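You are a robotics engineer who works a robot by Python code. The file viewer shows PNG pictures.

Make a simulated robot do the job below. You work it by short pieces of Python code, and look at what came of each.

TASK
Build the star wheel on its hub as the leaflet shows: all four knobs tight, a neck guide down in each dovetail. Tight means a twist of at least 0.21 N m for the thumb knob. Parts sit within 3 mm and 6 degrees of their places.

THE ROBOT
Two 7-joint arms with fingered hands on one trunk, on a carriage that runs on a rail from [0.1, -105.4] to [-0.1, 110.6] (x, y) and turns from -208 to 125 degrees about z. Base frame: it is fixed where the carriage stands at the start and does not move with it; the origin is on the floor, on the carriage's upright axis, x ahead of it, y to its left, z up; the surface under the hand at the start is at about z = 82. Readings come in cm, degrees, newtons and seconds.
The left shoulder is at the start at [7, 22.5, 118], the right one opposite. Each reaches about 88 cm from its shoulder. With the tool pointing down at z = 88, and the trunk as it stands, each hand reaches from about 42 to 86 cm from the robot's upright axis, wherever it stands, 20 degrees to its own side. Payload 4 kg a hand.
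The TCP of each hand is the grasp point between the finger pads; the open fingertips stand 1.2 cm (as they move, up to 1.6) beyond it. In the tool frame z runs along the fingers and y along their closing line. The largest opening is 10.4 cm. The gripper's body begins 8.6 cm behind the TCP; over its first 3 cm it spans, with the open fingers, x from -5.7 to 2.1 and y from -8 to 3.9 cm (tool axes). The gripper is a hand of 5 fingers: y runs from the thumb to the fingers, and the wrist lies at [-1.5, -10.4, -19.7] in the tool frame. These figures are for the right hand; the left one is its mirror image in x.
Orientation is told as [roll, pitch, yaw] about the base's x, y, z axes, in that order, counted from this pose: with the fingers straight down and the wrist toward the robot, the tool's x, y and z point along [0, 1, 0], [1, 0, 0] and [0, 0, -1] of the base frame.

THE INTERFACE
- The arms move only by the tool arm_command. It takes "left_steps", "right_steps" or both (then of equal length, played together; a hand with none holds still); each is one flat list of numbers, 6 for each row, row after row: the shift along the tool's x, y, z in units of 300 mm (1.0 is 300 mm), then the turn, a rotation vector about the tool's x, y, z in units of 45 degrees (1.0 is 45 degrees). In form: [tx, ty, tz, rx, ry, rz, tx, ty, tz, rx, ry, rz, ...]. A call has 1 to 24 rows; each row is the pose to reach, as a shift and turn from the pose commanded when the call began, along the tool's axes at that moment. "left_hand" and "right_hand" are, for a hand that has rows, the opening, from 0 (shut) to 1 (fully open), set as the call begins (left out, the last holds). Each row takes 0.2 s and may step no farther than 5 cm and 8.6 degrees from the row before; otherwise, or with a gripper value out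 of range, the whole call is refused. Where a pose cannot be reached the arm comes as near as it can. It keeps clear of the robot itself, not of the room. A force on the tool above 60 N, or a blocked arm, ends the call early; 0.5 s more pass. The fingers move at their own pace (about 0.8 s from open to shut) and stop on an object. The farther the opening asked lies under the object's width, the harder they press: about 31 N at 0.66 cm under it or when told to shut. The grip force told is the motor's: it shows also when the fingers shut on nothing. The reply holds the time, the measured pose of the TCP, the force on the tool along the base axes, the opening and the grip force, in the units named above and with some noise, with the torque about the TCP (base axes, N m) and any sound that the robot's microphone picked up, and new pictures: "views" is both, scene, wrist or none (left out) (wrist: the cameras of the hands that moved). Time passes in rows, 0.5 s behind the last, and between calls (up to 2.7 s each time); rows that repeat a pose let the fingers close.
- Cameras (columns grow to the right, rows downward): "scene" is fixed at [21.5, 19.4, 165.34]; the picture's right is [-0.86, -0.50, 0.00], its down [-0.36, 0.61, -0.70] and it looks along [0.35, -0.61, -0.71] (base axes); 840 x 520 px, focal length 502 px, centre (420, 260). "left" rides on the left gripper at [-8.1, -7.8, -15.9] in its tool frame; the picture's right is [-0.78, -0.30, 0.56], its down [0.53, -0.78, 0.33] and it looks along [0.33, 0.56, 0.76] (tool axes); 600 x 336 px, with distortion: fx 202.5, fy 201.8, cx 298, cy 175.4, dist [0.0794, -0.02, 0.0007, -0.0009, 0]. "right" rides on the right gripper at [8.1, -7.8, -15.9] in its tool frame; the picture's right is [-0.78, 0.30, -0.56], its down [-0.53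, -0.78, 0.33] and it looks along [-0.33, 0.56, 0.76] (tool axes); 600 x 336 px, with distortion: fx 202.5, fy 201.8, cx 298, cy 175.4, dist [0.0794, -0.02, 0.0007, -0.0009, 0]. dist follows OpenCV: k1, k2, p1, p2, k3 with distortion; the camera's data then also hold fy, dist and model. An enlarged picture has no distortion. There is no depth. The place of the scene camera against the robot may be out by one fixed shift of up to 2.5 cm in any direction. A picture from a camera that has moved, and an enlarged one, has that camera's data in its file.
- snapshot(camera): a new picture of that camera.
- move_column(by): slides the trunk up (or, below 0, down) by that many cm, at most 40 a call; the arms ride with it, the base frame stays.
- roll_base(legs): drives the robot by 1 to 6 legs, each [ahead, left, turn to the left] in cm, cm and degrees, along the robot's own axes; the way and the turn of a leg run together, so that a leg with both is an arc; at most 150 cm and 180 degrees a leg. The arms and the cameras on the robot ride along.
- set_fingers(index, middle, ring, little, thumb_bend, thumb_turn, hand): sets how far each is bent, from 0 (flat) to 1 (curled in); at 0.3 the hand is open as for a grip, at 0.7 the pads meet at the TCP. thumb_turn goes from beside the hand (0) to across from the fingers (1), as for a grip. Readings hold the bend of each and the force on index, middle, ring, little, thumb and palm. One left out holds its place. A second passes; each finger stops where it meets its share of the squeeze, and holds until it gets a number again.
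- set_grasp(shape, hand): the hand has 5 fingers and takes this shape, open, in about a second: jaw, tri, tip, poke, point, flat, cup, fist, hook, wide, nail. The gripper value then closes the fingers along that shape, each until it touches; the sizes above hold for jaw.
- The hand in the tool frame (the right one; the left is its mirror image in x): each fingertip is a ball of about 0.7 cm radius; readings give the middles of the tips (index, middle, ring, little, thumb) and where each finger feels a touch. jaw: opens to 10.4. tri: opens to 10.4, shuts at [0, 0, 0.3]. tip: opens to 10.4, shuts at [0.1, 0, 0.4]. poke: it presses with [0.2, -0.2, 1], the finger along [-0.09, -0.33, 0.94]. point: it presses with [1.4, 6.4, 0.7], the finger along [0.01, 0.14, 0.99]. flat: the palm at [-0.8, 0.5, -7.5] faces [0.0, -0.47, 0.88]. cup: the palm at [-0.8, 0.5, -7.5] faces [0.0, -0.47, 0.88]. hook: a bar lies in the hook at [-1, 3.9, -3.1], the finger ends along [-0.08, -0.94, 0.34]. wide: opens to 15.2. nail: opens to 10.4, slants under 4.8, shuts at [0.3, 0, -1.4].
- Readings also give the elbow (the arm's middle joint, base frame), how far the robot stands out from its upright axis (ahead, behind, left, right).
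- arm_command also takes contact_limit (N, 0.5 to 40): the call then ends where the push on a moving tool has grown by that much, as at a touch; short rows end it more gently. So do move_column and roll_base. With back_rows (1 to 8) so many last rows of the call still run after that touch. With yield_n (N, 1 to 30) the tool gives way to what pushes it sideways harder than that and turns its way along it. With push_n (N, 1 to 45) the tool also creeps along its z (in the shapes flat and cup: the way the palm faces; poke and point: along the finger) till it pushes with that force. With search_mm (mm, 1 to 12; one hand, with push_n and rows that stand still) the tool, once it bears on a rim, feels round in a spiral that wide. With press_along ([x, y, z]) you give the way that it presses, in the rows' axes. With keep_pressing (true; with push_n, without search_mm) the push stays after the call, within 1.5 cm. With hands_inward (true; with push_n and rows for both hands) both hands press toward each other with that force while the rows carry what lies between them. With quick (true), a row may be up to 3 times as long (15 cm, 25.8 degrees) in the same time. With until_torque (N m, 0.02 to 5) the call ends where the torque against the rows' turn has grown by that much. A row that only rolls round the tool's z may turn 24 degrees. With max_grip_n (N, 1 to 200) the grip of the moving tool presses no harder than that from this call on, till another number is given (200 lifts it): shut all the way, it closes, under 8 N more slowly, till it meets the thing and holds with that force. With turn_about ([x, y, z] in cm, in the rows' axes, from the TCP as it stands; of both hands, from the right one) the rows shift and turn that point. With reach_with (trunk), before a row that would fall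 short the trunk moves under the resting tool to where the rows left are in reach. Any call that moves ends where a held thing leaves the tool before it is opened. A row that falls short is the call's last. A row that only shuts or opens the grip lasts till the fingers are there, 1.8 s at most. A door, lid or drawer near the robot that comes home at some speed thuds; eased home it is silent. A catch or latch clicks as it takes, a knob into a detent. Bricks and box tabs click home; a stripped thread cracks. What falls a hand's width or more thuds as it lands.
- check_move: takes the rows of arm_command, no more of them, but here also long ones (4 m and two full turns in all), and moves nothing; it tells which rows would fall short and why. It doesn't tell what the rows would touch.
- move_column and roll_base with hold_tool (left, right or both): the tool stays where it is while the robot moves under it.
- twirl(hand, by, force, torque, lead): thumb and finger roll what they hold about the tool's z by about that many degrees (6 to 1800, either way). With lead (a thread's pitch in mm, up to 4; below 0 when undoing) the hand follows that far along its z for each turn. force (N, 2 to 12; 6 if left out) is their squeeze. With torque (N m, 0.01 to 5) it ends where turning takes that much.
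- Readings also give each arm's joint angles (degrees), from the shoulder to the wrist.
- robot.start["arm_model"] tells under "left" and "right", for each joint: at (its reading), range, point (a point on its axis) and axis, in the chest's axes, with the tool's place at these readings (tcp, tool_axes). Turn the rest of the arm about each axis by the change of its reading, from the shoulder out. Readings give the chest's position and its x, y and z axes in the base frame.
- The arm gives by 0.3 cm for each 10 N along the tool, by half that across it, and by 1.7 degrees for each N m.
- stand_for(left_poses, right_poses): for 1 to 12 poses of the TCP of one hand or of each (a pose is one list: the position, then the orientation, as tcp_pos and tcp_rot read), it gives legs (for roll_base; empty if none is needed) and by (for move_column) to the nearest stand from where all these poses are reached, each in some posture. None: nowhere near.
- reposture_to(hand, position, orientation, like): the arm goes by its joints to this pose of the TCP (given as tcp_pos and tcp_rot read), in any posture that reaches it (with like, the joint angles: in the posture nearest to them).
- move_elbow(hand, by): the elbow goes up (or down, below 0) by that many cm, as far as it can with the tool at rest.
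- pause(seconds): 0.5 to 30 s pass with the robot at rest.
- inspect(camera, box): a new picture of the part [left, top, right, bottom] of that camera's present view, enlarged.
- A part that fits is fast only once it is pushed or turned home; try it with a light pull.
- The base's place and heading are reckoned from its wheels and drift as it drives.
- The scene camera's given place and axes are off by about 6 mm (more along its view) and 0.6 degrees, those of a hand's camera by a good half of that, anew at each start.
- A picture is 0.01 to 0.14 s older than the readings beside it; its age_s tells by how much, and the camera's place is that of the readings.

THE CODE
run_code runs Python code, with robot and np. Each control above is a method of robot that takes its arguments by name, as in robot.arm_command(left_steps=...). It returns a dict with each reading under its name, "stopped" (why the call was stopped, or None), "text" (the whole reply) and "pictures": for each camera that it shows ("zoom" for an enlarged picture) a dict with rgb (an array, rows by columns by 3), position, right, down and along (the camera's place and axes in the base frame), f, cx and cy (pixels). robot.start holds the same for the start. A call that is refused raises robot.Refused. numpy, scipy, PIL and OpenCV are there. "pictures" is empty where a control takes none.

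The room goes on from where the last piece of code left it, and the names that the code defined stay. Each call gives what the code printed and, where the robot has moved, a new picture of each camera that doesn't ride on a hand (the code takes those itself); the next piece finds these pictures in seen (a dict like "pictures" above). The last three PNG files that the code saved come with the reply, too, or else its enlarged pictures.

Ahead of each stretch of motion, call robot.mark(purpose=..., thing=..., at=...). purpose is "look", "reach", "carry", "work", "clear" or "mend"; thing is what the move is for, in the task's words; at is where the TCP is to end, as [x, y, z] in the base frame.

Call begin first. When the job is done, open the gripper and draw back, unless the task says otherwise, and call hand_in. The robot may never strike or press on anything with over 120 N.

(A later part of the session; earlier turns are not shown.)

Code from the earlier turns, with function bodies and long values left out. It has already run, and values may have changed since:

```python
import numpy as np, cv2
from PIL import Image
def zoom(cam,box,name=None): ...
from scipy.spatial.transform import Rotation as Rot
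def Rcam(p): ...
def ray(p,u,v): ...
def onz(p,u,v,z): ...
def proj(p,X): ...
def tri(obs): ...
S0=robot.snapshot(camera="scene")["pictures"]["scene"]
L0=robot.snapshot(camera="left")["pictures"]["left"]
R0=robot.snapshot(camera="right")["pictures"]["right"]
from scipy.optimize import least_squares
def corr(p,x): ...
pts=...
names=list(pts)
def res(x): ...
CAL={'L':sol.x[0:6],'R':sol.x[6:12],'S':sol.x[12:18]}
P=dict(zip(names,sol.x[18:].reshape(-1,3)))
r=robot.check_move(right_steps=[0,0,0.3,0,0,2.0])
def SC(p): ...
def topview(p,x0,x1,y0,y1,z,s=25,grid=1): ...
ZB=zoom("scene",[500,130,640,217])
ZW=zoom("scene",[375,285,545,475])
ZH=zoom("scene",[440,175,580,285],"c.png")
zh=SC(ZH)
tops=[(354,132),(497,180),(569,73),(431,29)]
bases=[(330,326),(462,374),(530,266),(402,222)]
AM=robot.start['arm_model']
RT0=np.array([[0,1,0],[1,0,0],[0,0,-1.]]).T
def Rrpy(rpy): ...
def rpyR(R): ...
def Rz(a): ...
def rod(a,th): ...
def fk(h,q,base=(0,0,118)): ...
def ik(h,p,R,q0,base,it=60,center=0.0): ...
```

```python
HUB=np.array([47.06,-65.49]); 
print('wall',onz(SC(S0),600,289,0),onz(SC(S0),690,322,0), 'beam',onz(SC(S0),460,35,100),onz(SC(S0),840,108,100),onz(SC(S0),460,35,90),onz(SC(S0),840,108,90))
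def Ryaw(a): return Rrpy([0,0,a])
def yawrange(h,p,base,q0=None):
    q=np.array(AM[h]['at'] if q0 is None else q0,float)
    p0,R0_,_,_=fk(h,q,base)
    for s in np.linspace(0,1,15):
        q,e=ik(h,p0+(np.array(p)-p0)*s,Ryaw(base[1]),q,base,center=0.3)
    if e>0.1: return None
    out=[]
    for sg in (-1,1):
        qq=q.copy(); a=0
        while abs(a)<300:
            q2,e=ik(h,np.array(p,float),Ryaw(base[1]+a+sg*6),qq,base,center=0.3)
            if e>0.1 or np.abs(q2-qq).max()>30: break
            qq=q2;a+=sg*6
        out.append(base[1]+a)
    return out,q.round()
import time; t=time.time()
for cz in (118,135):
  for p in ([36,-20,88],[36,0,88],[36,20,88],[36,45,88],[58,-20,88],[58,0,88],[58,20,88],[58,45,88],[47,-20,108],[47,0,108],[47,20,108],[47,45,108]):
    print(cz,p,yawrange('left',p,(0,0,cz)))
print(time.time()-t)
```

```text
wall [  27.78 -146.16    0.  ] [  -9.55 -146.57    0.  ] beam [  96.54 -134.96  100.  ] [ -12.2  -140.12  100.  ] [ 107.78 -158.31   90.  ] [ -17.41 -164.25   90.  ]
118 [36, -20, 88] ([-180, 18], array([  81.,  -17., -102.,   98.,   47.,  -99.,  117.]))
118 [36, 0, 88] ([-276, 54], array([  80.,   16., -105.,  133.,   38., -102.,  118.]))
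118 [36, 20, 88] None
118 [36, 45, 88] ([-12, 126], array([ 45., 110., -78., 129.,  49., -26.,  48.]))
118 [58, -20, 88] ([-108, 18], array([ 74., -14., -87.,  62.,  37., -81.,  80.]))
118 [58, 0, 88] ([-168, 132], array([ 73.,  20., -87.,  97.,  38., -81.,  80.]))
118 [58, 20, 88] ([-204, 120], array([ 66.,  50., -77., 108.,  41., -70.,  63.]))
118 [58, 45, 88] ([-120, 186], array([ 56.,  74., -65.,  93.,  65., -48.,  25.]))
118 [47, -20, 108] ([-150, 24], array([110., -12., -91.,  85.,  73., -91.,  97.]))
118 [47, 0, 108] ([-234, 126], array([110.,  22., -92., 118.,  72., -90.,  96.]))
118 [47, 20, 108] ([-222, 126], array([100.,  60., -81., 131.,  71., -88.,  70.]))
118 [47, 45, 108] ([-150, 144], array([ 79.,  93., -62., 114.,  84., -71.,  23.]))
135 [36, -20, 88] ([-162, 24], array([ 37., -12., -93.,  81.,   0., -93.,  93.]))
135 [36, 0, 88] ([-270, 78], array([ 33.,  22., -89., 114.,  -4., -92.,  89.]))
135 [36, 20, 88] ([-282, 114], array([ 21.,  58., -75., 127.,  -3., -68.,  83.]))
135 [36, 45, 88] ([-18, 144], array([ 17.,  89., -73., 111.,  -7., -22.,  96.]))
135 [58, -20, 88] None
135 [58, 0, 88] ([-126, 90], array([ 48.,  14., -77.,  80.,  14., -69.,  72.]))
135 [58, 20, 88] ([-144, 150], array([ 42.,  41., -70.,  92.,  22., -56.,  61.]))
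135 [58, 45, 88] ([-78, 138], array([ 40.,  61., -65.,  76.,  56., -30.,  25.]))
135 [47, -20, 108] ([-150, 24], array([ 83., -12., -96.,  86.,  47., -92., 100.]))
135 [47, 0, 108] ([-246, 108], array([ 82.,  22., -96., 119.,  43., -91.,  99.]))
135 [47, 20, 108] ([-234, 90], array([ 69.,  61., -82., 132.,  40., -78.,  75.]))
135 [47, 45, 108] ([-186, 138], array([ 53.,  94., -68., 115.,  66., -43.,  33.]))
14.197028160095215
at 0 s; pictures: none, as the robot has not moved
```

```python
from scipy.spatial.transform import Slerp
ST=dict(robot.start)
CMD={h:(np.array(AM[h]['tcp'])+[0,0,118.0],RT0.copy()) for h in ('left','right')}
LOG=[]
def upd(r,show=None):
    for k,v in r.items():
        if k not in('pictures','text'): ST[k]=v
    LOG.append({k:v for k,v in r.items() if k!='pictures'})
    for h in ([show] if isinstance(show,str) else (show or [])):
        print(f"t={ST['time']} stop={r.get('stopped')} {h}: pos {ST[h+'_tcp_pos']} rot {ST[h+'_tcp_rot']} F {ST[h+'_contact_force']} T {ST[h+'_torque']} w {ST[h+'_gripper_width']} g {ST[h+'_gripper_force']} ff {ST[h+'_finger forces']}\n   q {ST[h+'_joint angles']} elbow {ST[h+'_elbow']} chest {ST['chest position']}")
    extra=[l for l in r['text'].split('\n') if not l.startswith(('left_','right_','time','trunk','robot x','stands','chest'))]
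    if extra: print('  EXTRA:',extra)
    return r
def meas(h): return np.array(ST[h+'_tcp_pos'],float),Rrpy(ST[h+'_tcp_rot'])
def path(p0,R0,wps,vmax=4.0,wmax=7.5,ease=True,blend=3.0,nmin=1):
    "wps: list of (pos,R); returns list of (pos,R) rows along a rounded polyline"
    ps=[np.array(p0,float)]+[np.array(w[0],float) for w in wps]; Rs=[R0]+[w[1] for w in wps]
    d=[max(np.linalg.norm(ps[i+1]-ps[i])/vmax,np.degrees(Rot.from_matrix(Rs[i+1]@Rs[i].T).magnitude())/wmax,1e-4) for i in range(len(ps)-1)]
    T=np.r_[0,np.cumsum(d)]; sl=Slerp(T,Rot.from_matrix(np.array(Rs))); ps=np.array(ps)
    def lin(t): return np.array([np.interp(t,T,ps[:,k]) for k in range(3)]).T
    L=T[-1]; acc=2.0 if ease else 0
    if ease:
        n=max(nmin,int(np.ceil(L+acc if L>acc else 2*np.sqrt(L*acc)-1e-6)))
        tt=(np.arange(n)+0.5); v=np.minimum(1,np.minimum(tt,n-tt)/acc+0.15); s=np.cumsum(v); s=s/s[-1]*L
    else:
        n=max(nmin,int(np.ceil(L-1e-6))); s=np.linspace(0,L,n+1)[1:]
    out=[]
    for t in s:
        t=min(t,L); w=min(blend/vmax,t,L-t)
        out.append((lin(np.linspace(t-w,t+w,9)).mean(0),sl(t).as_matrix()))
    return out
def torows(h,rows,frm=None):
    p0,R0=frm or CMD[h]; f=[]
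    for p,R in rows: f+=list(R0.T@(p-p0)/30)+list(np.degrees(Rot.from_matrix(R0.T@R).as_rotvec())/45)
    return [float(x) for x in f]
def chk(h,rows):
    rows=rows if len(rows)<=24 else [rows[i] for i in np.unique(np.linspace(0,len(rows)-1,24).round().astype(int))]
    return robot.check_move(**{h+'_steps':torows(h,rows)})['text']
def run(rowsd,hands=None,show=True,**kw):
    n=max(len(v) for v in rowsd.values()); rowsd={h:v+[v[-1]]*(n-len(v)) for h,v in rowsd.items()}
    k=int(np.ceil(n/24)); cuts=np.linspace(0,n,k+1).round().astype(int)
    for i in range(k):
        a={h+'_steps':torows(h,v[cuts[i]:cuts[i+1]]) for h,v in rowsd.items()}
        if i==0 and hands: a.update({h+'_hand':float(w) for h,w in hands.items()})
        r=robot.arm_command(**a,**kw); upd(r,list(rowsd) if (show and (i==k-1 or r['stopped'])) else None)
        for h,v in rowsd.items():
            CMD[h]=v[cuts[i+1]-1]
            pm,Rm=meas(h)
            if r['stopped'] or kw.get('push_n') or kw.get('yield_n'):
                CMD[h]=(pm,Rm)
            elif np.linalg.norm(pm-CMD[h][0])>0.6: print('  !! off',h,pm-CMD[h][0])
        if r['stopped']: break
    return r
def go(h,wps,w=None,vmax=4.0,wmax=7.5,ease=True,blend=3.0,nmin=1,**kw):
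    rows=path(*CMD[h],wps,vmax,wmax,ease,blend,nmin)
    return run({h:rows},None if w is None else {h:w},**kw)
def tips(h):
    p,R=meas(h); return np.array(ST[h+'_fingertips'])@R.T+p
robot.mark(purpose="reach",thing="near white star half",at=[41.2,-26.7,84.2])
r=upd(robot.set_grasp(shape="tri",hand="right"),'right'); print(r['text'])
zoom("right",[150,60,600,336],"a.png"); zoom("scene",[490,40,660,190],"b.png")
```

```text
t=0.9 stop=None right: pos [38.54, -47.6, 122.73] rot [0.0, 0.0, 0.0] F [-0.1, -0.1, 0.5] T [-0.01, 0.0, -0.01] w 10.2 g 0.1 ff [0.0, 0.1, 0.1, 0.0, 0.0, 0.1]
   q [10.6, 87.5, 40.2, 108.7, 92.3, -103.8, 17.6] elbow [8.34, -56.75, 118.23] chest [0.02, -0.0, 117.99]
time: 0.9
left_tcp_pos: [53.56, -10.16, 122.7]
left_tcp_rot: [0.0, 0.1, 0.0]
left_contact_force: [-0.1, 0.2, 0.1]
left_torque: [-0.01, -0.02, -0.01]
left_gripper_width: 10.37
left_gripper_force: 0.0
left_shape: jaw
left_bend: [0.3, 0.3, 0.3, 0.3, 0.3, 0.97]
left_finger forces: [0.0, 0.0, 0.0, 0.1, 0.0, 0.1]
left_fingertips: [[-0.67, 5.85, 0.3], [1.11, 5.87, 0.39], [2.75, 6.04, 0.01], [4.32, 5.68, -1.91], [0.01, -5.89, 0.24]]
left_joint angles: [105.2, -2.1, -64.6, 78.3, 61.8, -109.0, 70.6]
left_elbow: [39.56, 19.48, 127.61]
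right_tcp_pos: [38.54, -47.6, 122.73]
right_tcp_rot: [0.0, 0.0, 0.0]
right_contact_force: [-0.1, -0.1, 0.5]
right_torque: [-0.01, 0.0, -0.01]
right_gripper_width: 10.2
right_gripper_force: 0.1
right_shape: tri
right_bend: [0.31, 0.3, 0.92, 0.92, 0.3, 0.97]
right_finger forces: [0.0, 0.1, 0.1, 0.0, 0.0, 0.1]
right_fingertips: [[0.93, 5.84, 0.37], [-0.92, 5.86, 0.41], [-2.47, -0.78, -5.1], [-3.64, -0.86, -5.49], [0.0, -5.86, 0.26]]
right_joint angles: [10.6, 87.5, 40.2, 108.7, 92.3, -103.8, 17.6]
right_elbow: [8.34, -56.75, 118.23]
trunk travel left (down, up): [-67.5, 26.5]
robot x, y, heading: [-0.26, -0.27, 0.0]
stands out: [61.3, 22.8, 132.6, 127.4]
chest position: [0.02, -0.0, 117.99]
chest axes: [[1.0, 0.0, 0.0], [0.0, 1.0, 0.0], [0.0, 0.0, 1.0]]
at 1 s; pictures: scene, a.png, b.png
```

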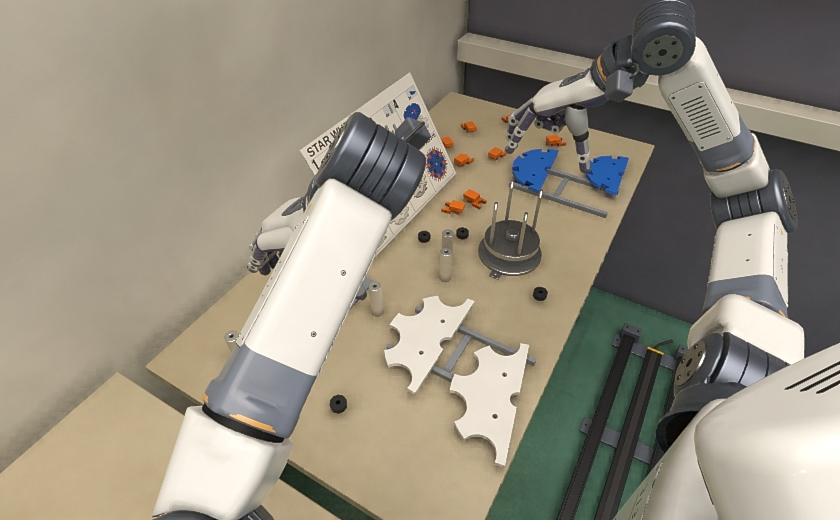

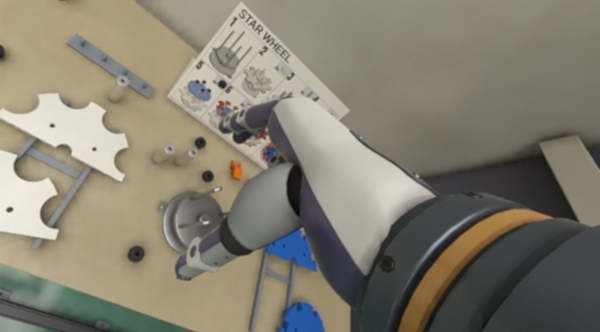

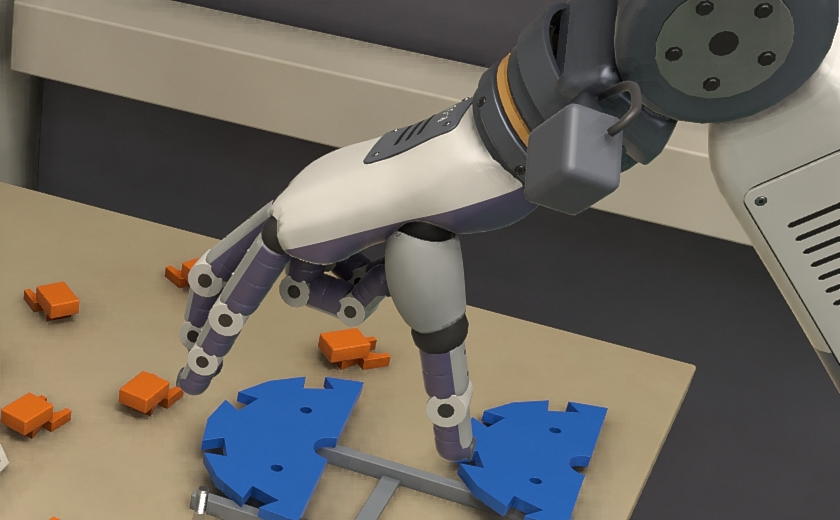

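```python
def uv2(a): return np.array([np.cos(np.radians(a)),np.sin(np.radians(a)),0])
W2m=np.array([33.55,-28.31,0]); W2a=12.2
g=W2m+7.85*uv2(W2a); print(g)
Rg=Ryaw(W2a+90)
rows=path(*CMD['right'],[(g+[0,0,91],Rg)])
print(len(rows),chk('right',rows))
pl=np.array([43.64-7.85,-65.5,0])
full=path(*CMD['right'],[(g+[0,0,91],Rg),(g+[0,0,84],Rg),(g+[0,0,100],Rg),((g+pl)/2+[0,0,103],Ryaw(6)),(pl+[0,0,101],Ryaw(-90)),(pl+[0,0,87.5],Ryaw(-90))],ease=False)
print(len(full),chk('right',full))
def sim(h,rows,q=None,base=None,every=4):
    q=np.array(ST[h+'_joint angles'] if q is None else q,float)
    base=base or (ST['chest position'][1],ST['robot x, y, heading'][2],ST['chest position'][2])
    for i,(p,R) in enumerate(rows):
        q,e=ik(h,p,R,q,base,center=0.2)
        if i%every==0 or i==len(rows)-1 or e>0.1: print(i,p,rpyR(R).round(),'e%.2f'%e,q.round(),'elb',fk(h,q,base)[2][3].round())
    return q
sim('right',full)
```

```text
[ 41.22 -26.65   0.  ]
16 every row is in reach
right fingertips at the last pose, as now bent (base frame): [[39.1, -21.2, 90.7], [40.9, -20.7, 90.6], [43.8, -26.9, 96.1], [44.9, -26.8, 96.5], [42.5, -32.4, 90.8]]
49 every row is in reach
right fingertips at the last pose, as now bent (base frame): [[36.7, -71.3, 87.2], [34.9, -71.4, 87.1], [33.3, -64.7, 92.6], [32.2, -64.6, 93.0], [35.8, -59.6, 87.3]]
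0 [ 38.67 -46.01 120.4 ] [0. 0. 7.] e0.01 [   9.   84.   40.  111.   94. -102.   13.] elb [  9. -56. 116.]
4 [ 39.47 -39.96 111.22] [ 0.  0. 37.] e0.01 [ -2.  76.  38. 118. 102. -92. -10.] elb [  8. -56. 111.]
8 [ 40.27 -33.91 102.03] [ 0.  0. 67.] e0.01 [ -0.  82.  13. 118. 112. -76. -40.] elb [  9. -56. 114.]
12 [ 41.06 -27.86  92.84] [ 0.  0. 96.] e0.01 [ 32.  66. -29. 112. 106. -85. -62.] elb [ 16. -53. 107.]
16 [ 41.22 -26.65  89.63] [  0.   0. 102.] e0.01 [ 37.  65. -40. 110. 106. -82. -69.] elb [ 17. -53. 107.]
20 [ 40.94 -28.71 100.32] [ 0.  0. 92.] e0.01 [ 49.  74. -39. 114. 116. -84. -56.] elb [ 16. -55. 112.]
24 [ 40.1  -34.69 101.24] [ 0.  0. 62.] e0.01 [ 41.  96. -39. 119. 119. -62. -43.] elb [  7. -56. 121.]
28 [ 39.26 -40.67 102.16] [ 0.  0. 33.] e0.01 [ 50. 109. -51. 123. 113. -48. -21.] elb [  0. -55. 125.]
32 [ 38.43 -46.65 102.92] [0. 0. 3.] e0.01 [ 54. 116. -57. 125.  95. -46.  13.] elb [ -3. -54. 127.]
36 [ 37.59 -52.64 102.32] [  0.   0. -26.] e0.01 [ 54. 117. -58. 125.  75. -52.  49.] elb [ -4. -53. 127.]
40 [ 36.75 -58.64 101.71] [  0.   0. -56.] e0.01 [ 49. 114. -55. 120.  65. -67.  77.] elb [ -2. -54. 127.]
44 [ 35.92 -64.6  101.01] [  0.   0. -86.] e0.01 [ 40. 109. -47. 109.  64. -82.  97.] elb [  2. -55. 126.]
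48 [ 35.79 -65.5   87.5 ] [  0.   0. -90.] e0.01 [ 28. 100. -56. 104.  53. -71. 113.] elb [  6. -56. 122.]
at 1 s; pictures: scene
```

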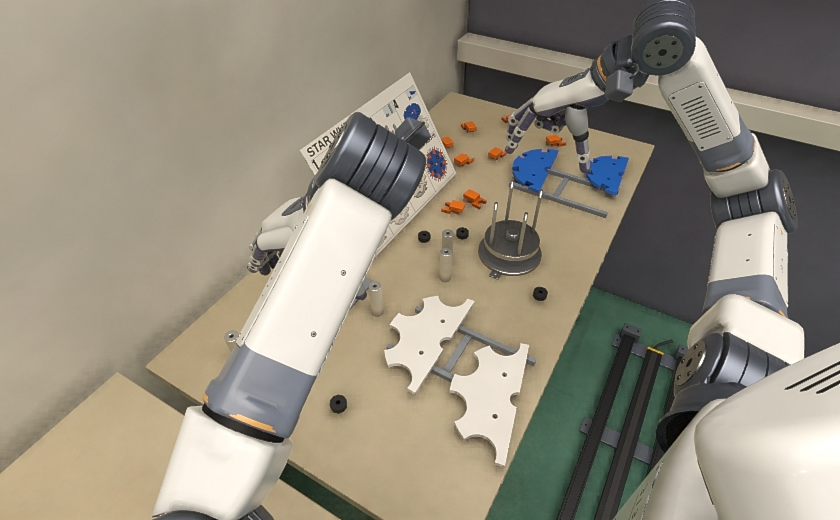

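```python
robot.mark(purpose="reach",thing="near white star half",at=[41.2,-26.7,84.2])
r=go('right',[(g+[0,0,89.5],Rg)],w=0.56)
print(ST['right_fingertips'],tips('right'))
R1=robot.snapshot(camera="right")["pictures"]["right"]
Image.fromarray(R1['rgb']).resize((1200,672),Image.LANCZOS).save("a.png")
ZR4=zoom("right",[130,110,370,336],"b.png")
ZS4=zoom("scene",[420,290,560,470],"c.png")
print(R1['position'],Rcam(R1))
```

```text
t=4.5 stop=None right: pos [41.27, -26.72, 89.45] rot [0.1, 0.1, 102.4] F [-0.1, 0.7, -0.1] T [-0.01, -0.03, 0.03] w 5.79 g 0.1 ff [0.0, 0.1, 0.0, 0.0, 0.0, 0.0]
   q [23.4, 52.7, -17.5, 109.5, 95.7, -96.9, -66.2] elbow [17.01, -49.3, 99.14] chest [0.07, 0.07, 118.09]
  EXTRA: ["right joints allow a turn about the tool's z of: [130.0, -140.0]"]
[[0.89, 3.62, 0.45], [-0.9, 3.62, 0.33], [-2.44, -0.7, -5.47], [-3.63, -0.78, -6.24], [-0.03, -3.68, 0.29]] [[ 39.62 -23.38  89.  ]
 [ 41.37 -22.99  89.11]
 [ 43.81 -26.87  94.92]
 [ 44.99 -26.69  95.69]
 [ 42.09 -30.31  89.17]]
[ 34.91 -36.06 105.43] [[ 0.69  0.69  0.21]
 [ 0.46 -0.64  0.61]
 [ 0.56 -0.33 -0.76]]
at 4 s; pictures: scene, a.png, b.png, c.png
```

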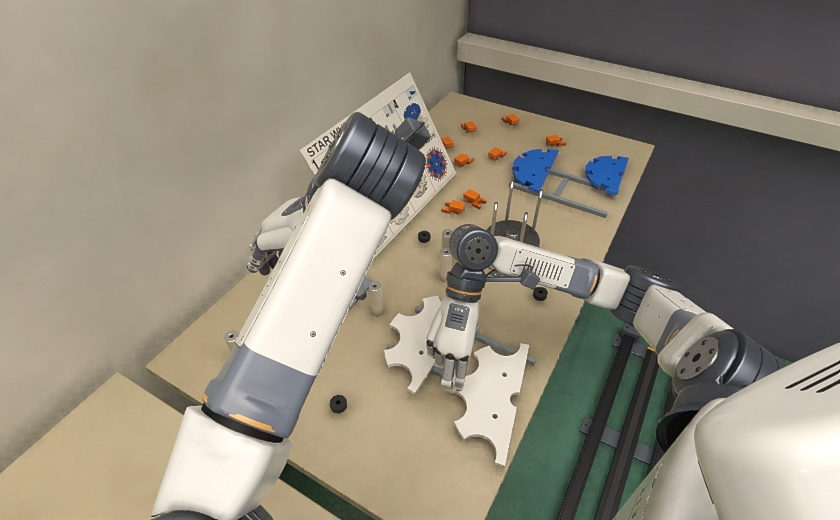

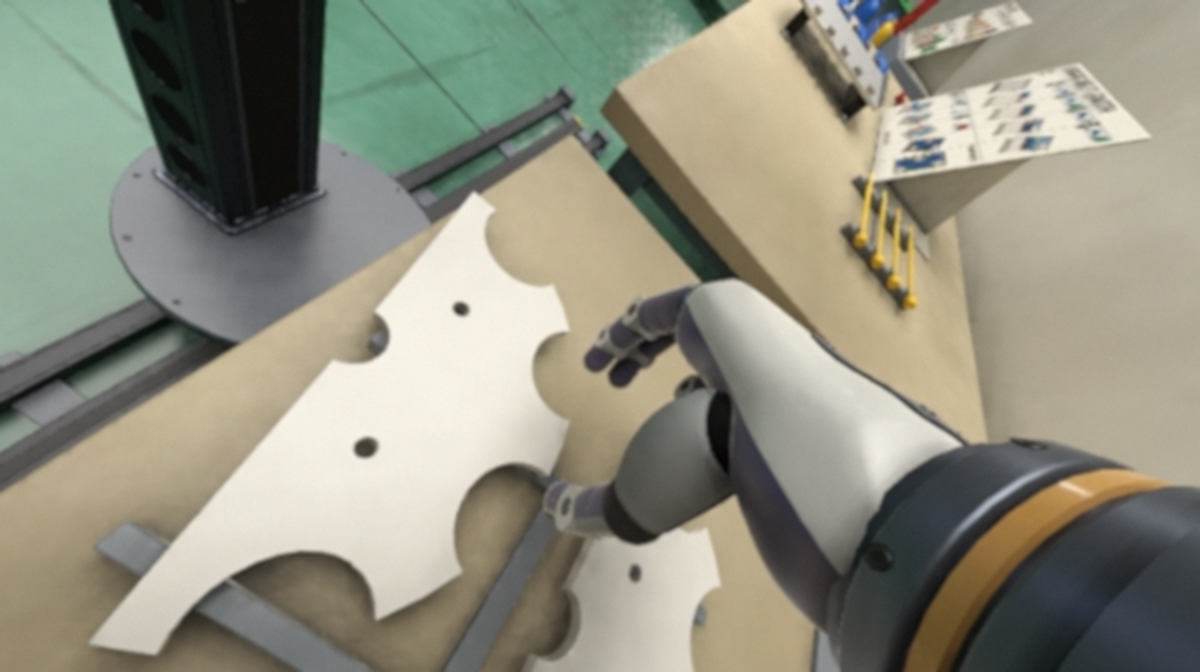

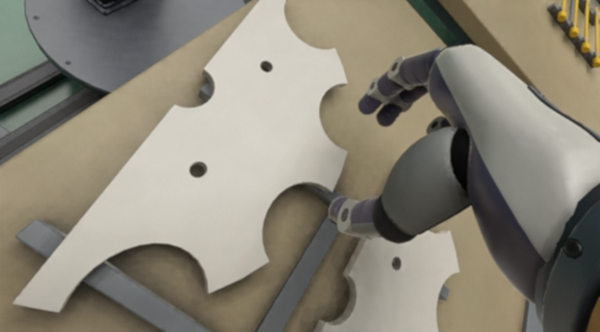

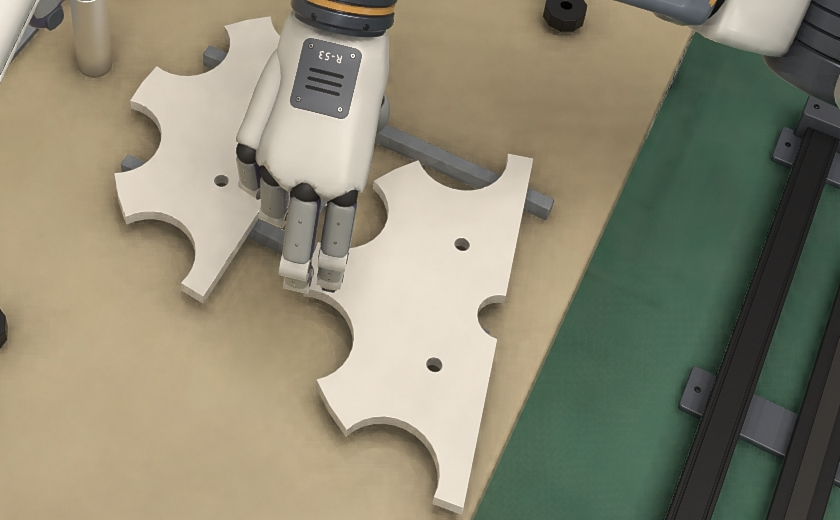

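```python
def lite(p): return {k:v for k,v in p.items() if k!='rgb'}
OBS=[]  # cam, pic, name, u, v, sigma px, stand
for n in names:
    for c,p,u,v in pts[n]: OBS.append((c,lite(p),n,u,v,1.0 if p['f']>600 else 0.7,0))
STAND=0; BOFF={0:np.zeros(3)}
def standfix(p,s,b=None):
    "picture pose (reckoned frame of stand s) -> world"
    b=BOFF[s] if b is None else b
    if not np.any(b): return p
    q=dict(p); R=Rz(b[2]); c=np.array([47.06,-65.49,0])
    q['position']=R@(np.array(p['position'])-c)+c+[b[0],b[1],0]
    for k in('right','down','along'): q[k]=R@np.array(p[k])
    return q
def C(c,p,s=None):
    q=corr(p,CAL[c]); return q if c=='S' else standfix(q,STAND if s is None else s)
FIX=[]  # known points seen by a camera (e.g. fingertips): cam,pic,X(reckoned),u,v,sigma cm
def ba(verbose=True):
    global CAL,P
    nm=[n for n in dict.fromkeys(o[2] for o in OBS) if sum(o[2]==n for o in OBS)>1]; ix={n:i for i,n in enumerate(nm)}
    obs=[o for o in OBS if o[2] in ix]; ss=sorted(s for s in BOFF if s)
    X0=np.array([tri([(C(o[0],o[1],o[6]),o[3],o[4]) for o in obs if o[2]==n])[0] for n in nm])
    groups={}
    for o in obs: groups.setdefault((o[0],o[6],tuple(o[1]['position']),o[1]['f'],o[1]['cx'],o[1]['cy']),[]).append(o)
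    k0=18+3*len(ss)
    def res(x):
        cs={'L':x[0:6],'R':x[6:12],'S':x[12:18]}; bo={0:np.zeros(3)}; bo.update({s:x[18+3*i:21+3*i] for i,s in enumerate(ss)}); X=x[k0:].reshape(-1,3); r=[]
        for gk,os in groups.items():
            q=corr(os[0][1],cs[gk[0]])
            if gk[0]!='S': q=standfix(q,gk[1],bo[gk[1]])
            uv=proj(q,X[[ix[o[2]] for o in os]]); r.append(((uv-np.array([[o[3],o[4]] for o in os]))/np.array([[o[5]] for o in os])).ravel())
        for c,p,Xk,u,v,sg in FIX:
            r.append((proj(corr(p,cs[c]),Xk)[0]-[u,v])/(sg*p['f']/np.linalg.norm(Xk-p['position'])))
        r+=[x[0:3]/0.2,x[3:6]/0.2,x[6:9]/0.2,x[9:12]/0.2,x[12:15]/1.3,x[15:18]/0.4,x[18:k0]/1.5]
        return np.concatenate(r)
    sol=least_squares(res,np.r_[CAL['L'],CAL['R'],CAL['S'],np.array([BOFF[s] for s in ss]).ravel(),X0.ravel()],loss='soft_l1')
    CAL={'L':sol.x[0:6],'R':sol.x[6:12],'S':sol.x[12:18]}
    for i,s in enumerate(ss): BOFF[s]=sol.x[18+3*i:21+3*i]
    P=dict(zip(nm,sol.x[k0:].reshape(-1,3)))
    sd=np.sqrt(np.diag(np.linalg.pinv(sol.jac.T@sol.jac)))
    if verbose:
        print(CAL,BOFF,'rms',np.std(sol.fun).round(2),'\nsd',sd[:k0])
        for o in obs:
            e=(proj(C(o[0],o[1],o[6]),P[o[2]])[0]-[o[3],o[4]])/o[5]
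            if np.abs(e).max()>2.5: print('  big',o[0],o[2],o[6],e)
CN={'L':'left','R':'right','S':'scene'}
FULL={}
def full(c):
    FULL[c]=robot.snapshot(camera=CN[c])['pictures'][CN[c]]; return FULL[c]
def zat(c,X,half=28,name=None,fresh=False):
    "enlarged picture round a world point"
    p=full(c); u,v=proj(C(c,p),X)[0]; H,W=p['rgb'].shape[:2]; hw=half*W/H
    u=np.clip(u,hw,W-hw); v=np.clip(v,half,H-half)
    return zoom(CN[c],[float(u-hw),float(v-half),float(u+hw),float(v+half)],name)
def blob(p,u,v,r,dark=True,frac=0.5):
    g=cv2.GaussianBlur(p['rgb'].astype(np.float32).mean(2),(0,0),0.8); Y,X=np.mgrid[:g.shape[0],:g.shape[1]]
    for _ in range(3):
        d=np.hypot(X-u,Y-v); bg=np.median(g[(d>r*1.5)&(d<r*1.9)]); fg=np.percentile(g[d<r],70 if dark else 30) 
        fg=np.median(g[d<r*0.6]); th=bg+(fg-bg)*frac
        m=((g<th) if dark else (g>th))&(d<r*1.7)
        n,lab=cv2.connectedComponents(m.astype(np.uint8)); l=np.bincount(lab[(d<r)&m]).argmax(); m=(lab==l).astype(np.uint8)
        cn=max(cv2.findContours(m,cv2.RETR_EXTERNAL,cv2.CHAIN_APPROX_NONE)[0],key=len); (u,v),ax,an=cv2.fitEllipse(cv2.convexHull(cn) if len(cv2.convexHull(cn))>8 else cn)
    return u,v,np.array(ax)
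def hole(c,X,rad=0.48,half=28,frac=0.3):
    z=zat(c,X,half); q=C(c,z); u,v=proj(q,X)[0]; r=rad*z['f']/(Rcam(q).T@(X-q['position']))[2]
    u2,v2,ax=blob(z,u,v,r,frac=frac); return z,u2,v2,ax/z['f']*np.linalg.norm(X-q['position']),(round(u2-u,1),round(v2-v,1))
for c in 'RS':
  for n in ('w2hR','w2hL','hL'):
    z,u,v,ax,d=hole(c,P[n],half=28 if c=='R' else 43); print(c,n,round(u,1),round(v,1),ax,d,z['f'])
    OBS.append((c,lite(z),n,u,v,1.0,0))
for n,u,v in [('w2cR',13,302),('w2oR',57,313)]: OBS.append(('R',lite(ZR4),n,u,v,1.2,0))
ba()
for n in ('w2hR','w2hL','hL','hR','rod1','rod2'): print(n,P[n])
z=zat('R',tips('right')[0]*0.5+tips('right')[4]*0.5,56)
im=z['rgb'].copy()
pc,Rc=CMD['right']
for t in np.array(ST['right_fingertips'])[[0,1,4]]@Rc.T+pc:
    q=C('R',z); u,v=proj(q,t)[0]; cv2.circle(im,(int(round(u)),int(round(v))),int(0.7*z['f']/np.linalg.norm(t-q['position'])),(255,0,0),1)
Image.fromarray(im).resize((1200,672),Image.LANCZOS).save('a.png')
```

```text
R w2hR 318.5 143.0 [1.16 1.34] (np.float64(24.5), np.float64(-22.1)) 1207.3
R w2hL 310.3 153.6 [0.92 1.1 ] (np.float64(15.6), np.float64(-12.7)) 1200.2
R hL 311.1 150.8 [0.89 1.27] (np.float64(10.8), np.float64(-18.8)) 1238.0
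S w2hR 419.9 260.0 [0.88 1.05] (np.float64(-0.2), np.float64(0.1)) 3032.0
S w2hL 418.9 260.2 [0.95 1.08] (np.float64(-1.1), np.float64(-0.1)) 3033.7
S hL 420.1 260.2 [0.85 1.01] (np.float64(0.1), np.float64(0.3)) 3032.0
{'L': array([ 0.04,  0.08,  0.09, -0.09, -0.06, -0.  ]), 'R': array([-0.13, -0.03, -0.46, -0.03, -0.01,  0.05]), 'S': array([-0.38, -0.92, -0.32, -0.21, -0.26,  0.38])} {0: array([0., 0., 0.])} rms 0.46 
sd [0.16 0.16 0.18 0.18 0.16 0.14 0.15 0.12 0.19 0.14 0.16 0.15 0.37 0.47 0.24 0.26 0.21 0.18]
w2hR [ 34.34 -32.39  83.95]
w2hL [ 32.44 -23.77  83.98]
hL [ 50.35 -28.85  84.03]
hR [ 50.35 -37.68  84.02]
rod1 [ 50.37 -60.99  98.71]
rod2 [ 43.46 -60.77  98.84]
at 4 s; pictures: a.png
```

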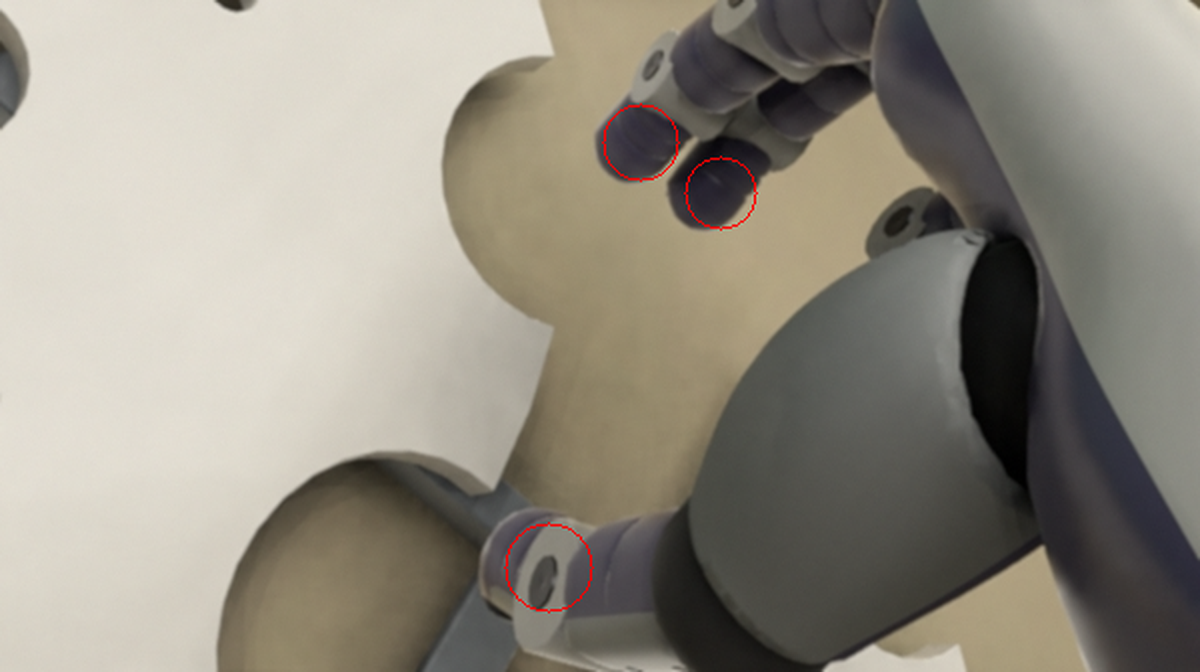

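```python
tp=np.array(ST['right_fingertips'])[[0,1,4]]@Rc.T+pc
for t,(u,v) in zip(tp,[(636/2,141/2),(707/2,191/2),(524/2,560/2)]): FIX.append(('R',lite(z),t,u,v,0.12))
ba()
for n in ('w2hR','w2hL','hL','hR','rod1','rod2','bolt','kA','kD','spA'): print(n,P[n])
ZB=zoom("scene",[500,130,640,217],'a.png')
ZG1=zoom("scene",[430,100,570,187],'b.png')
ZG2=zoom("scene",[400,160,540,247])
ZR5=zat('R',P['w2hR'],60,'c.png')
```

```text
{'L': array([-0.04,  0.04, -0.  , -0.05, -0.05, -0.01]), 'R': array([ 0.  , -0.06, -0.59, -0.  , -0.03,  0.1 ]), 'S': array([-0.36, -1.07, -0.44, -0.22, -0.28,  0.43])} {0: array([0., 0., 0.])} rms 0.5 
sd [0.14 0.15 0.15 0.16 0.15 0.14 0.1  0.09 0.14 0.14 0.15 0.13 0.37 0.46 0.22 0.26 0.21 0.16]
w2hR [ 34.37 -32.38  84.12]
w2hL [ 32.47 -23.76  84.16]
hL [ 50.37 -28.85  84.2 ]
hR [ 50.38 -37.68  84.18]
rod1 [ 50.39 -61.04  98.83]
rod2 [ 43.48 -60.81  98.96]
bolt [ 46.9  -56.75  82.48]
kA [ 58.25 -12.36  83.8 ]
kD [ 35.83 -55.69  83.58]
spA [ 80.7  -10.87  90.38]
at 4 s; pictures: a.png, b.png, c.png
```

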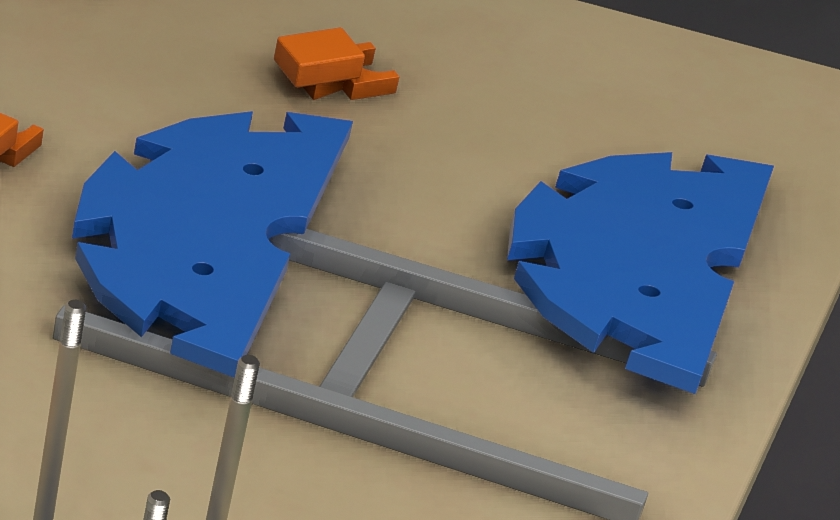

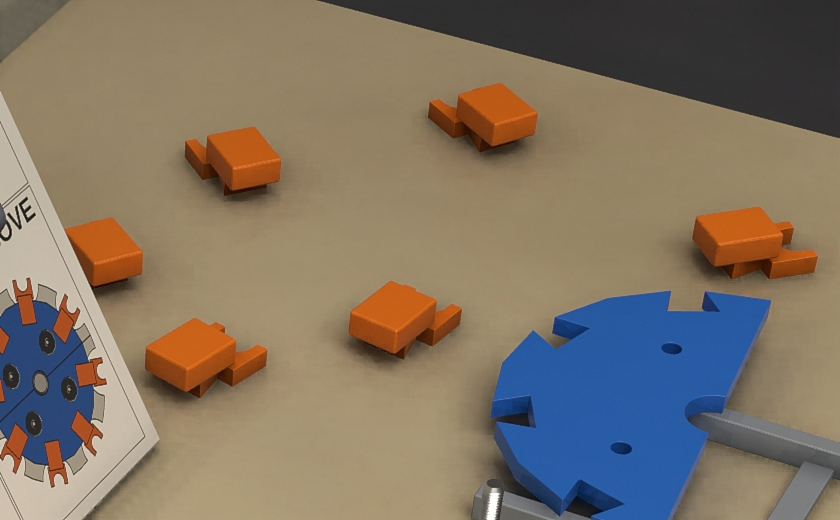

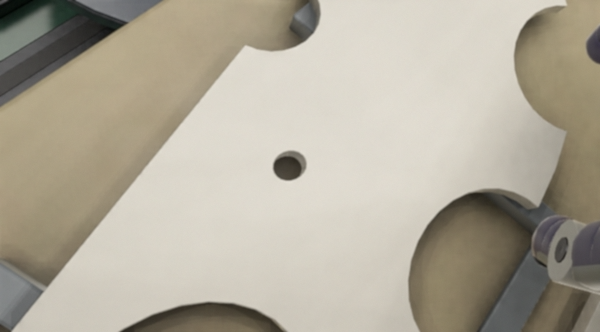

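```python
import inspect as _i
def ba(verbose=True):
    global CAL,P
    nm=[n for n in dict.fromkeys(o[2] for o in OBS) if sum(o[2]==n for o in OBS)>1]; ix={n:i for i,n in enumerate(nm)}
    obs=[o for o in OBS if o[2] in ix]; ss=sorted(s for s in BOFF if s)
    X0=np.array([tri([(C(o[0],o[1],o[6]),o[3],o[4]) for o in obs if o[2]==n])[0] for n in nm])
    groups={}
    for o in obs: groups.setdefault((o[0],o[6],tuple(o[1]['position']),o[1]['f'],o[1]['cx'],o[1]['cy']),[]).append(o)
    k0=18+3*len(ss); pr=np.array([.22,.22,.5,.22,.22,.22])
    def res(x):
        cs={'L':x[0:6],'R':x[6:12],'S':x[12:18]}; bo={0:np.zeros(3)}; bo.update({s:x[18+3*i:21+3*i] for i,s in enumerate(ss)}); X=x[k0:].reshape(-1,3); r=[]
        for gk,os in groups.items():
            q=corr(os[0][1],cs[gk[0]])
            if gk[0]!='S': q=standfix(q,gk[1],bo[gk[1]])
            uv=proj(q,X[[ix[o[2]] for o in os]]); r.append(((uv-np.array([[o[3],o[4]] for o in os]))/np.array([[o[5]] for o in os])).ravel())
        for c,p,Xk,u,v,sg in FIX:
            r.append((proj(corr(p,cs[c]),Xk)[0]-[u,v])/(sg*p['f']/np.linalg.norm(Xk-p['position'])))
        r+=[x[0:6]/pr,x[6:12]/pr,x[12:15]/1.3,x[15:18]/0.4,x[18:k0]/1.5]
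        return np.concatenate(r)
    sol=least_squares(res,np.r_[CAL['L'],CAL['R'],CAL['S'],np.array([BOFF[s] for s in ss]).ravel(),X0.ravel()],loss='soft_l1',f_scale=2)
    CAL={'L':sol.x[0:6],'R':sol.x[6:12],'S':sol.x[12:18]}
    for i,s in enumerate(ss): BOFF[s]=sol.x[18+3*i:21+3*i]
    P=dict(zip(nm,sol.x[k0:].reshape(-1,3)))
    sd=np.sqrt(np.diag(np.linalg.pinv(sol.jac.T@sol.jac)))
    if verbose:
        print(CAL,BOFF,'rms',np.std(sol.fun).round(2),'\nsd',sd[:k0])
        for o in obs:
            e=(proj(C(o[0],o[1],o[6]),P[o[2]])[0]-[o[3],o[4]])/o[5]
            if np.abs(e).max()>2.5: print('  big',o[0],o[2],o[6],e)
ba()
a,b=P['w2hR'],P['w2hL']; print(a,b,np.linalg.norm(a-b))
W2m=(a+b)/2; d=b-a; W2a=np.degrees(np.arctan2(d[1],d[0]))-90
g=W2m+7.85*uv2(W2a); g[2]=min(W2m[2],84.25)-0.03; Rg=Ryaw(W2a+90); print(g,W2a)
r=go('right',[(g,Rg)],vmax=2.0,contact_limit=8)
if not r['stopped']:
    r=run({'right':[CMD['right']]},{'right':0.0})
    print(ST['right_fingertips'],ST['right_bend']); print([ (k,v) for k,v in ST.items() if 'touch' in k])
z=zat('R',g,70,'a.png')
z=zat('S',g,43,'b.png')
```

```text
{'L': array([-0.07,  0.02, -0.08, -0.04, -0.06, -0.03]), 'R': array([ 0.02, -0.08, -0.68,  0.  ,  0.01,  0.09]), 'S': array([-0.33, -1.13, -0.49, -0.21, -0.29,  0.43])} {0: array([0., 0., 0.])} rms 0.46 
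sd [0.14 0.16 0.21 0.16 0.18 0.15 0.09 0.09 0.15 0.14 0.16 0.12 0.35 0.41 0.21 0.24 0.2  0.14]
[ 34.37 -32.4   84.22] [ 32.46 -23.78  84.26] 8.825181903773036
[ 41.08 -26.4   84.21] 12.45569278813845
t=7.0 stop=None right: pos [41.08, -26.44, 84.05] rot [0.0, 0.1, 102.4] F [-0.8, -0.4, 0.4] T [-0.02, 0.01, 0.02] w 5.79 g 0.1 ff [0.0, 0.1, 0.1, 0.0, 0.0, 0.0]
   q [18.4, 51.1, -19.6, 106.7, 91.1, -92.3, -71.6] elbow [15.88, -48.73, 97.85] chest [0.05, 0.06, 118.09]
  EXTRA: ["right joints allow a turn about the tool's z of: [180.0, -140.0]"]
t=8.6 stop=None right: pos [41.08, -26.45, 84.04] rot [0.0, 0.2, 102.4] F [0.2, 0.0, 0.1] T [0.03, -0.04, 0.01] w 3.36 g 21.6 ff [9.6, 9.1, 0.0, 0.1, 18.9, 0.0]
   q [18.4, 51.1, -19.6, 106.8, 91.0, -92.2, -71.6] elbow [15.88, -48.73, 97.85] chest [0.06, 0.05, 118.09]
  EXTRA: ["right joints allow a turn about the tool's z of: [180.0, -140.0]"]
[[0.8, 2.31, 0.4], [-0.92, 2.15, 0.32], [-2.49, -0.7, -5.82], [-3.71, -0.8, -6.39], [-0.02, -2.55, 0.3]] [0.58, 0.59, 0.96, 0.97, 0.56, 1.0]
[('right_touch', [[0.84, 1.95, 0.42], [-0.87, 1.66, 0.38], None, None, [0.14, -2.02, 0.29]])]
at 9 s; pictures: scene, a.png, b.png
```

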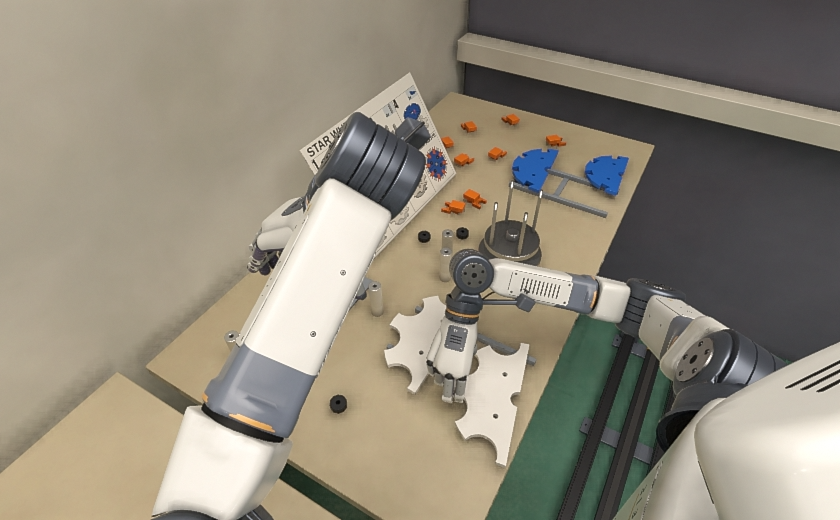

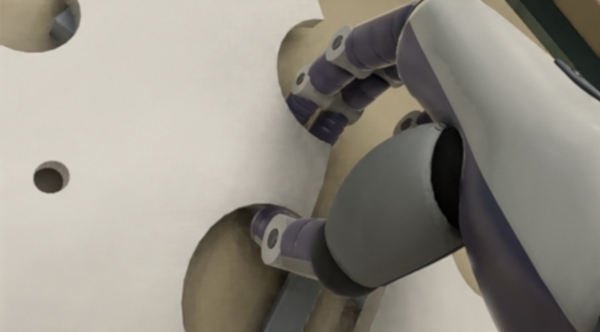

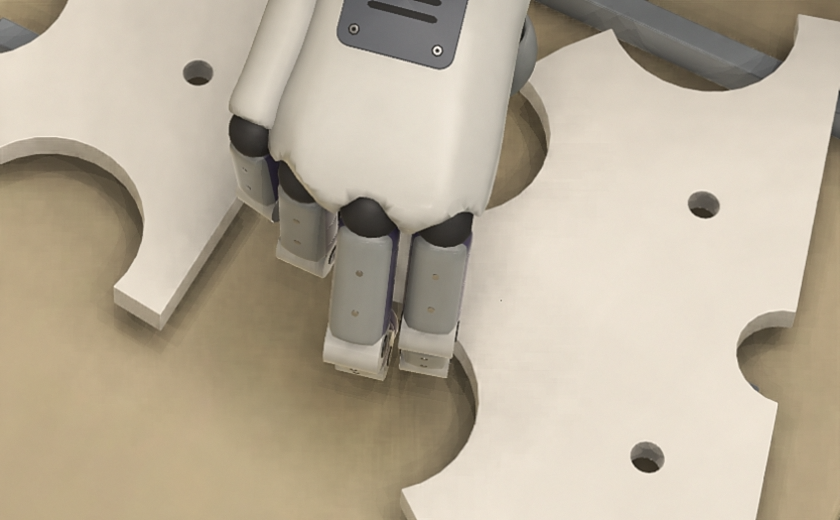

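```python
MOUNT={}
def campose(h,p):
    "true tool pose (reckoned frame) from the picture's camera pose"
    Rm,tm=MOUNT[h]; R=Rcam(p)@Rm.T; U,_,Vt=np.linalg.svd(R); R=U@Vt; return np.array(p['position'])-R@tm,R
MOUNT['right']=(RT0.T@Rcam(R0),RT0.T@(R0['position']-(np.array(AM['right']['tcp'])+[0,0,118])))
MOUNT['left']=(RT0.T@Rcam(L0),RT0.T@(L0['position']-(np.array(AM['left']['tcp'])+[0,0,118])))
print(MOUNT)
def holes2(Xs,cams='RS'):
    out=[]
    for X in Xs:
        ob=[]
        for c in cams:
            z,u,v,ax,d=hole(c,X,half=28 if c!='S' else 43); ob.append((C(c,z),u,v))
        out.append(tri(ob)); 
    return out
h0=holes2([P['w2hR'],P['w2hL']]); print(h0)
pt,Rt=campose('right',FULL['R']); print(pt,rpyR(Rt),CMD['right'][0])
H0=[(x[0]-pt)@Rt for x in h0]; print('in tool',H0)
robot.mark(purpose="carry",thing="near white star half",at=[35.8,-65.5,87.8])
r=go('right',[(CMD['right'][0]+[0,0,3],Rg)],vmax=1.5)
print(ST['right_fingertips'],ST['right_touch'])
z=zat('R',g+[-4,0,3],80,'a.png')
z=zat('S',g+[-5,0,3],75,'b.png')
```

```text
{'right': (array([[-0.78, -0.54, -0.33],
       [ 0.3 , -0.78,  0.56],
       [-0.56,  0.33,  0.76]]), array([  8.17,  -7.91, -15.89])), 'left': (array([[-0.78,  0.53,  0.33],
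       [-0.3 , -0.78,  0.55],
       [ 0.56,  0.33,  0.76]]), array([ -8.08,  -7.9 , -15.87]))}
[(array([ 34.33, -32.53,  84.16]), [0.01, 0.01]), (array([ 32.38, -23.88,  84.22]), [0.02, 0.02])]
[ 40.95 -26.4   84.15] [  0.03   0.03 102.27] [ 41.08 -26.4   84.21]
in tool [array([ 7.77, -4.57, -0.  ]), array([ 7.84,  4.29, -0.07])]
t=9.9 stop=None right: pos [41.07, -26.5, 87.19] rot [-0.3, 0.1, 102.2] F [-0.8, -0.7, -1.8] T [0.03, -0.16, -0.02] w 2.87 g 31.2 ff [12.8, 16.6, 0.0, 0.1, 29.3, 0.1]
   q [20.8, 52.2, -18.3, 108.8, 93.6, -94.5, -68.5] elbow [16.58, -48.97, 98.91] chest [0.06, 0.05, 118.09]
  EXTRA: ["right joints allow a turn about the tool's z of: [140.0, -140.0]"]
[[0.8, 2.31, 0.4], [-0.86, 2.12, 0.33], [-2.55, -0.62, -6.52], [-3.71, -0.58, -7.01], [0.09, -2.47, 0.28]] [[0.84, 2.0, 0.37], [-0.73, 1.71, 0.34], None, None, [0.13, -1.95, 0.26]]
at 10 s; pictures: scene, a.png, b.png
```

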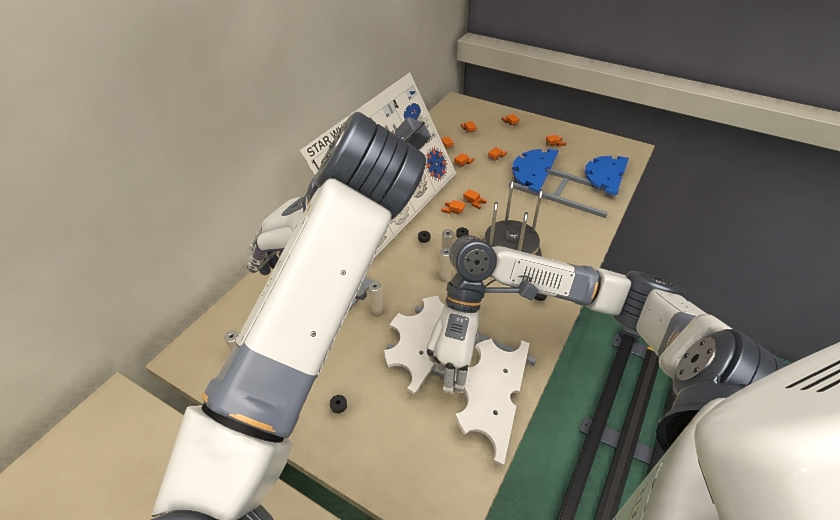

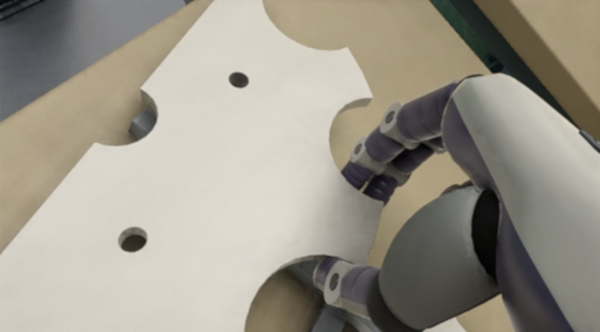

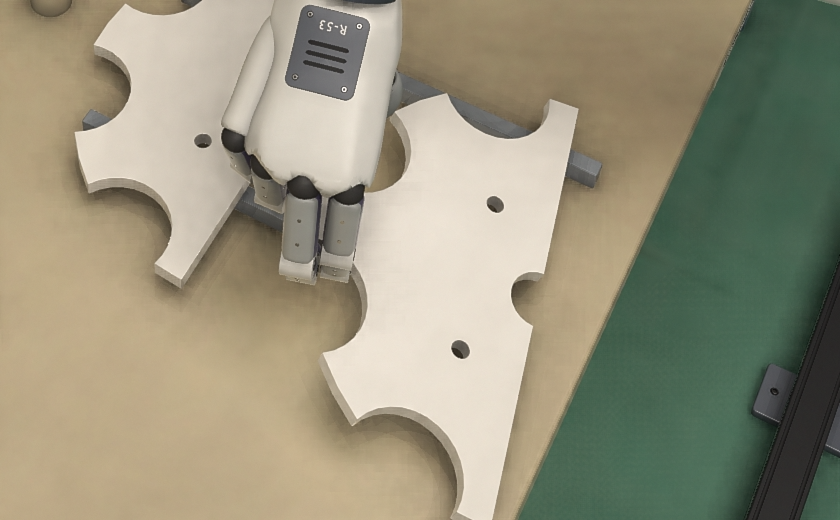

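```python
za=zat('R',g+[-4,0,3],80); zb=zat('S',g+[-5,0,3],75)
xa=tri([(C('R',za),132,240),(C('S',zb),495,204)]); xb=tri([(C('R',za),238,80),(C('S',zb),460,349)]); print(xa,xb)
h1=holes2([xa[0],xb[0]]); print(h1)
pt,Rt=campose('right',FULL['R']); print(pt,rpyR(Rt),CMD['right'][0])
H1=[(x[0]-pt)@Rt for x in h1]; print('in tool',H1)
print('notch',tri([(C('R',za),93,143),(C('S',zb),544,273)]),tri([(C('R',za),141,91),(C('S',zb),532,326)]))
print('tooth',tri([(C('R',za),348,47),(C('S',zb),354,420)]),tri([(C('R',za),373,99),(C('S',zb),322,353)]))
```

```text
(array([ 34.33, -32.53,  85.37]), [0.02, 0.02]) (array([ 32.49, -23.87,  85.39]), [0.05, 0.05])
[(array([ 34.33, -32.51,  85.37]), [0.02, 0.02]), (array([ 32.49, -23.85,  85.4 ]), [0.03, 0.03])]
[ 40.98 -26.46  87.21] [ -0.04   0.   102.29] [ 41.08 -26.4   87.21]
in tool [array([ 7.78, -4.49,  1.83]), array([7.74, 4.36, 1.8 ])]
notch (array([ 30.54, -30.45,  84.59]), [0.05, 0.05]) (array([ 29.96, -27.34,  84.51]), [0.01, 0.01])
tooth (array([ 35.29, -17.43,  86.32]), [0.05, 0.05]) (array([ 38.17, -19.5 ,  86.88]), [0.01, 0.01])
at 10 s; pictures: 089_zoom.png, 091_zoom.png, 093_zoom.png
```

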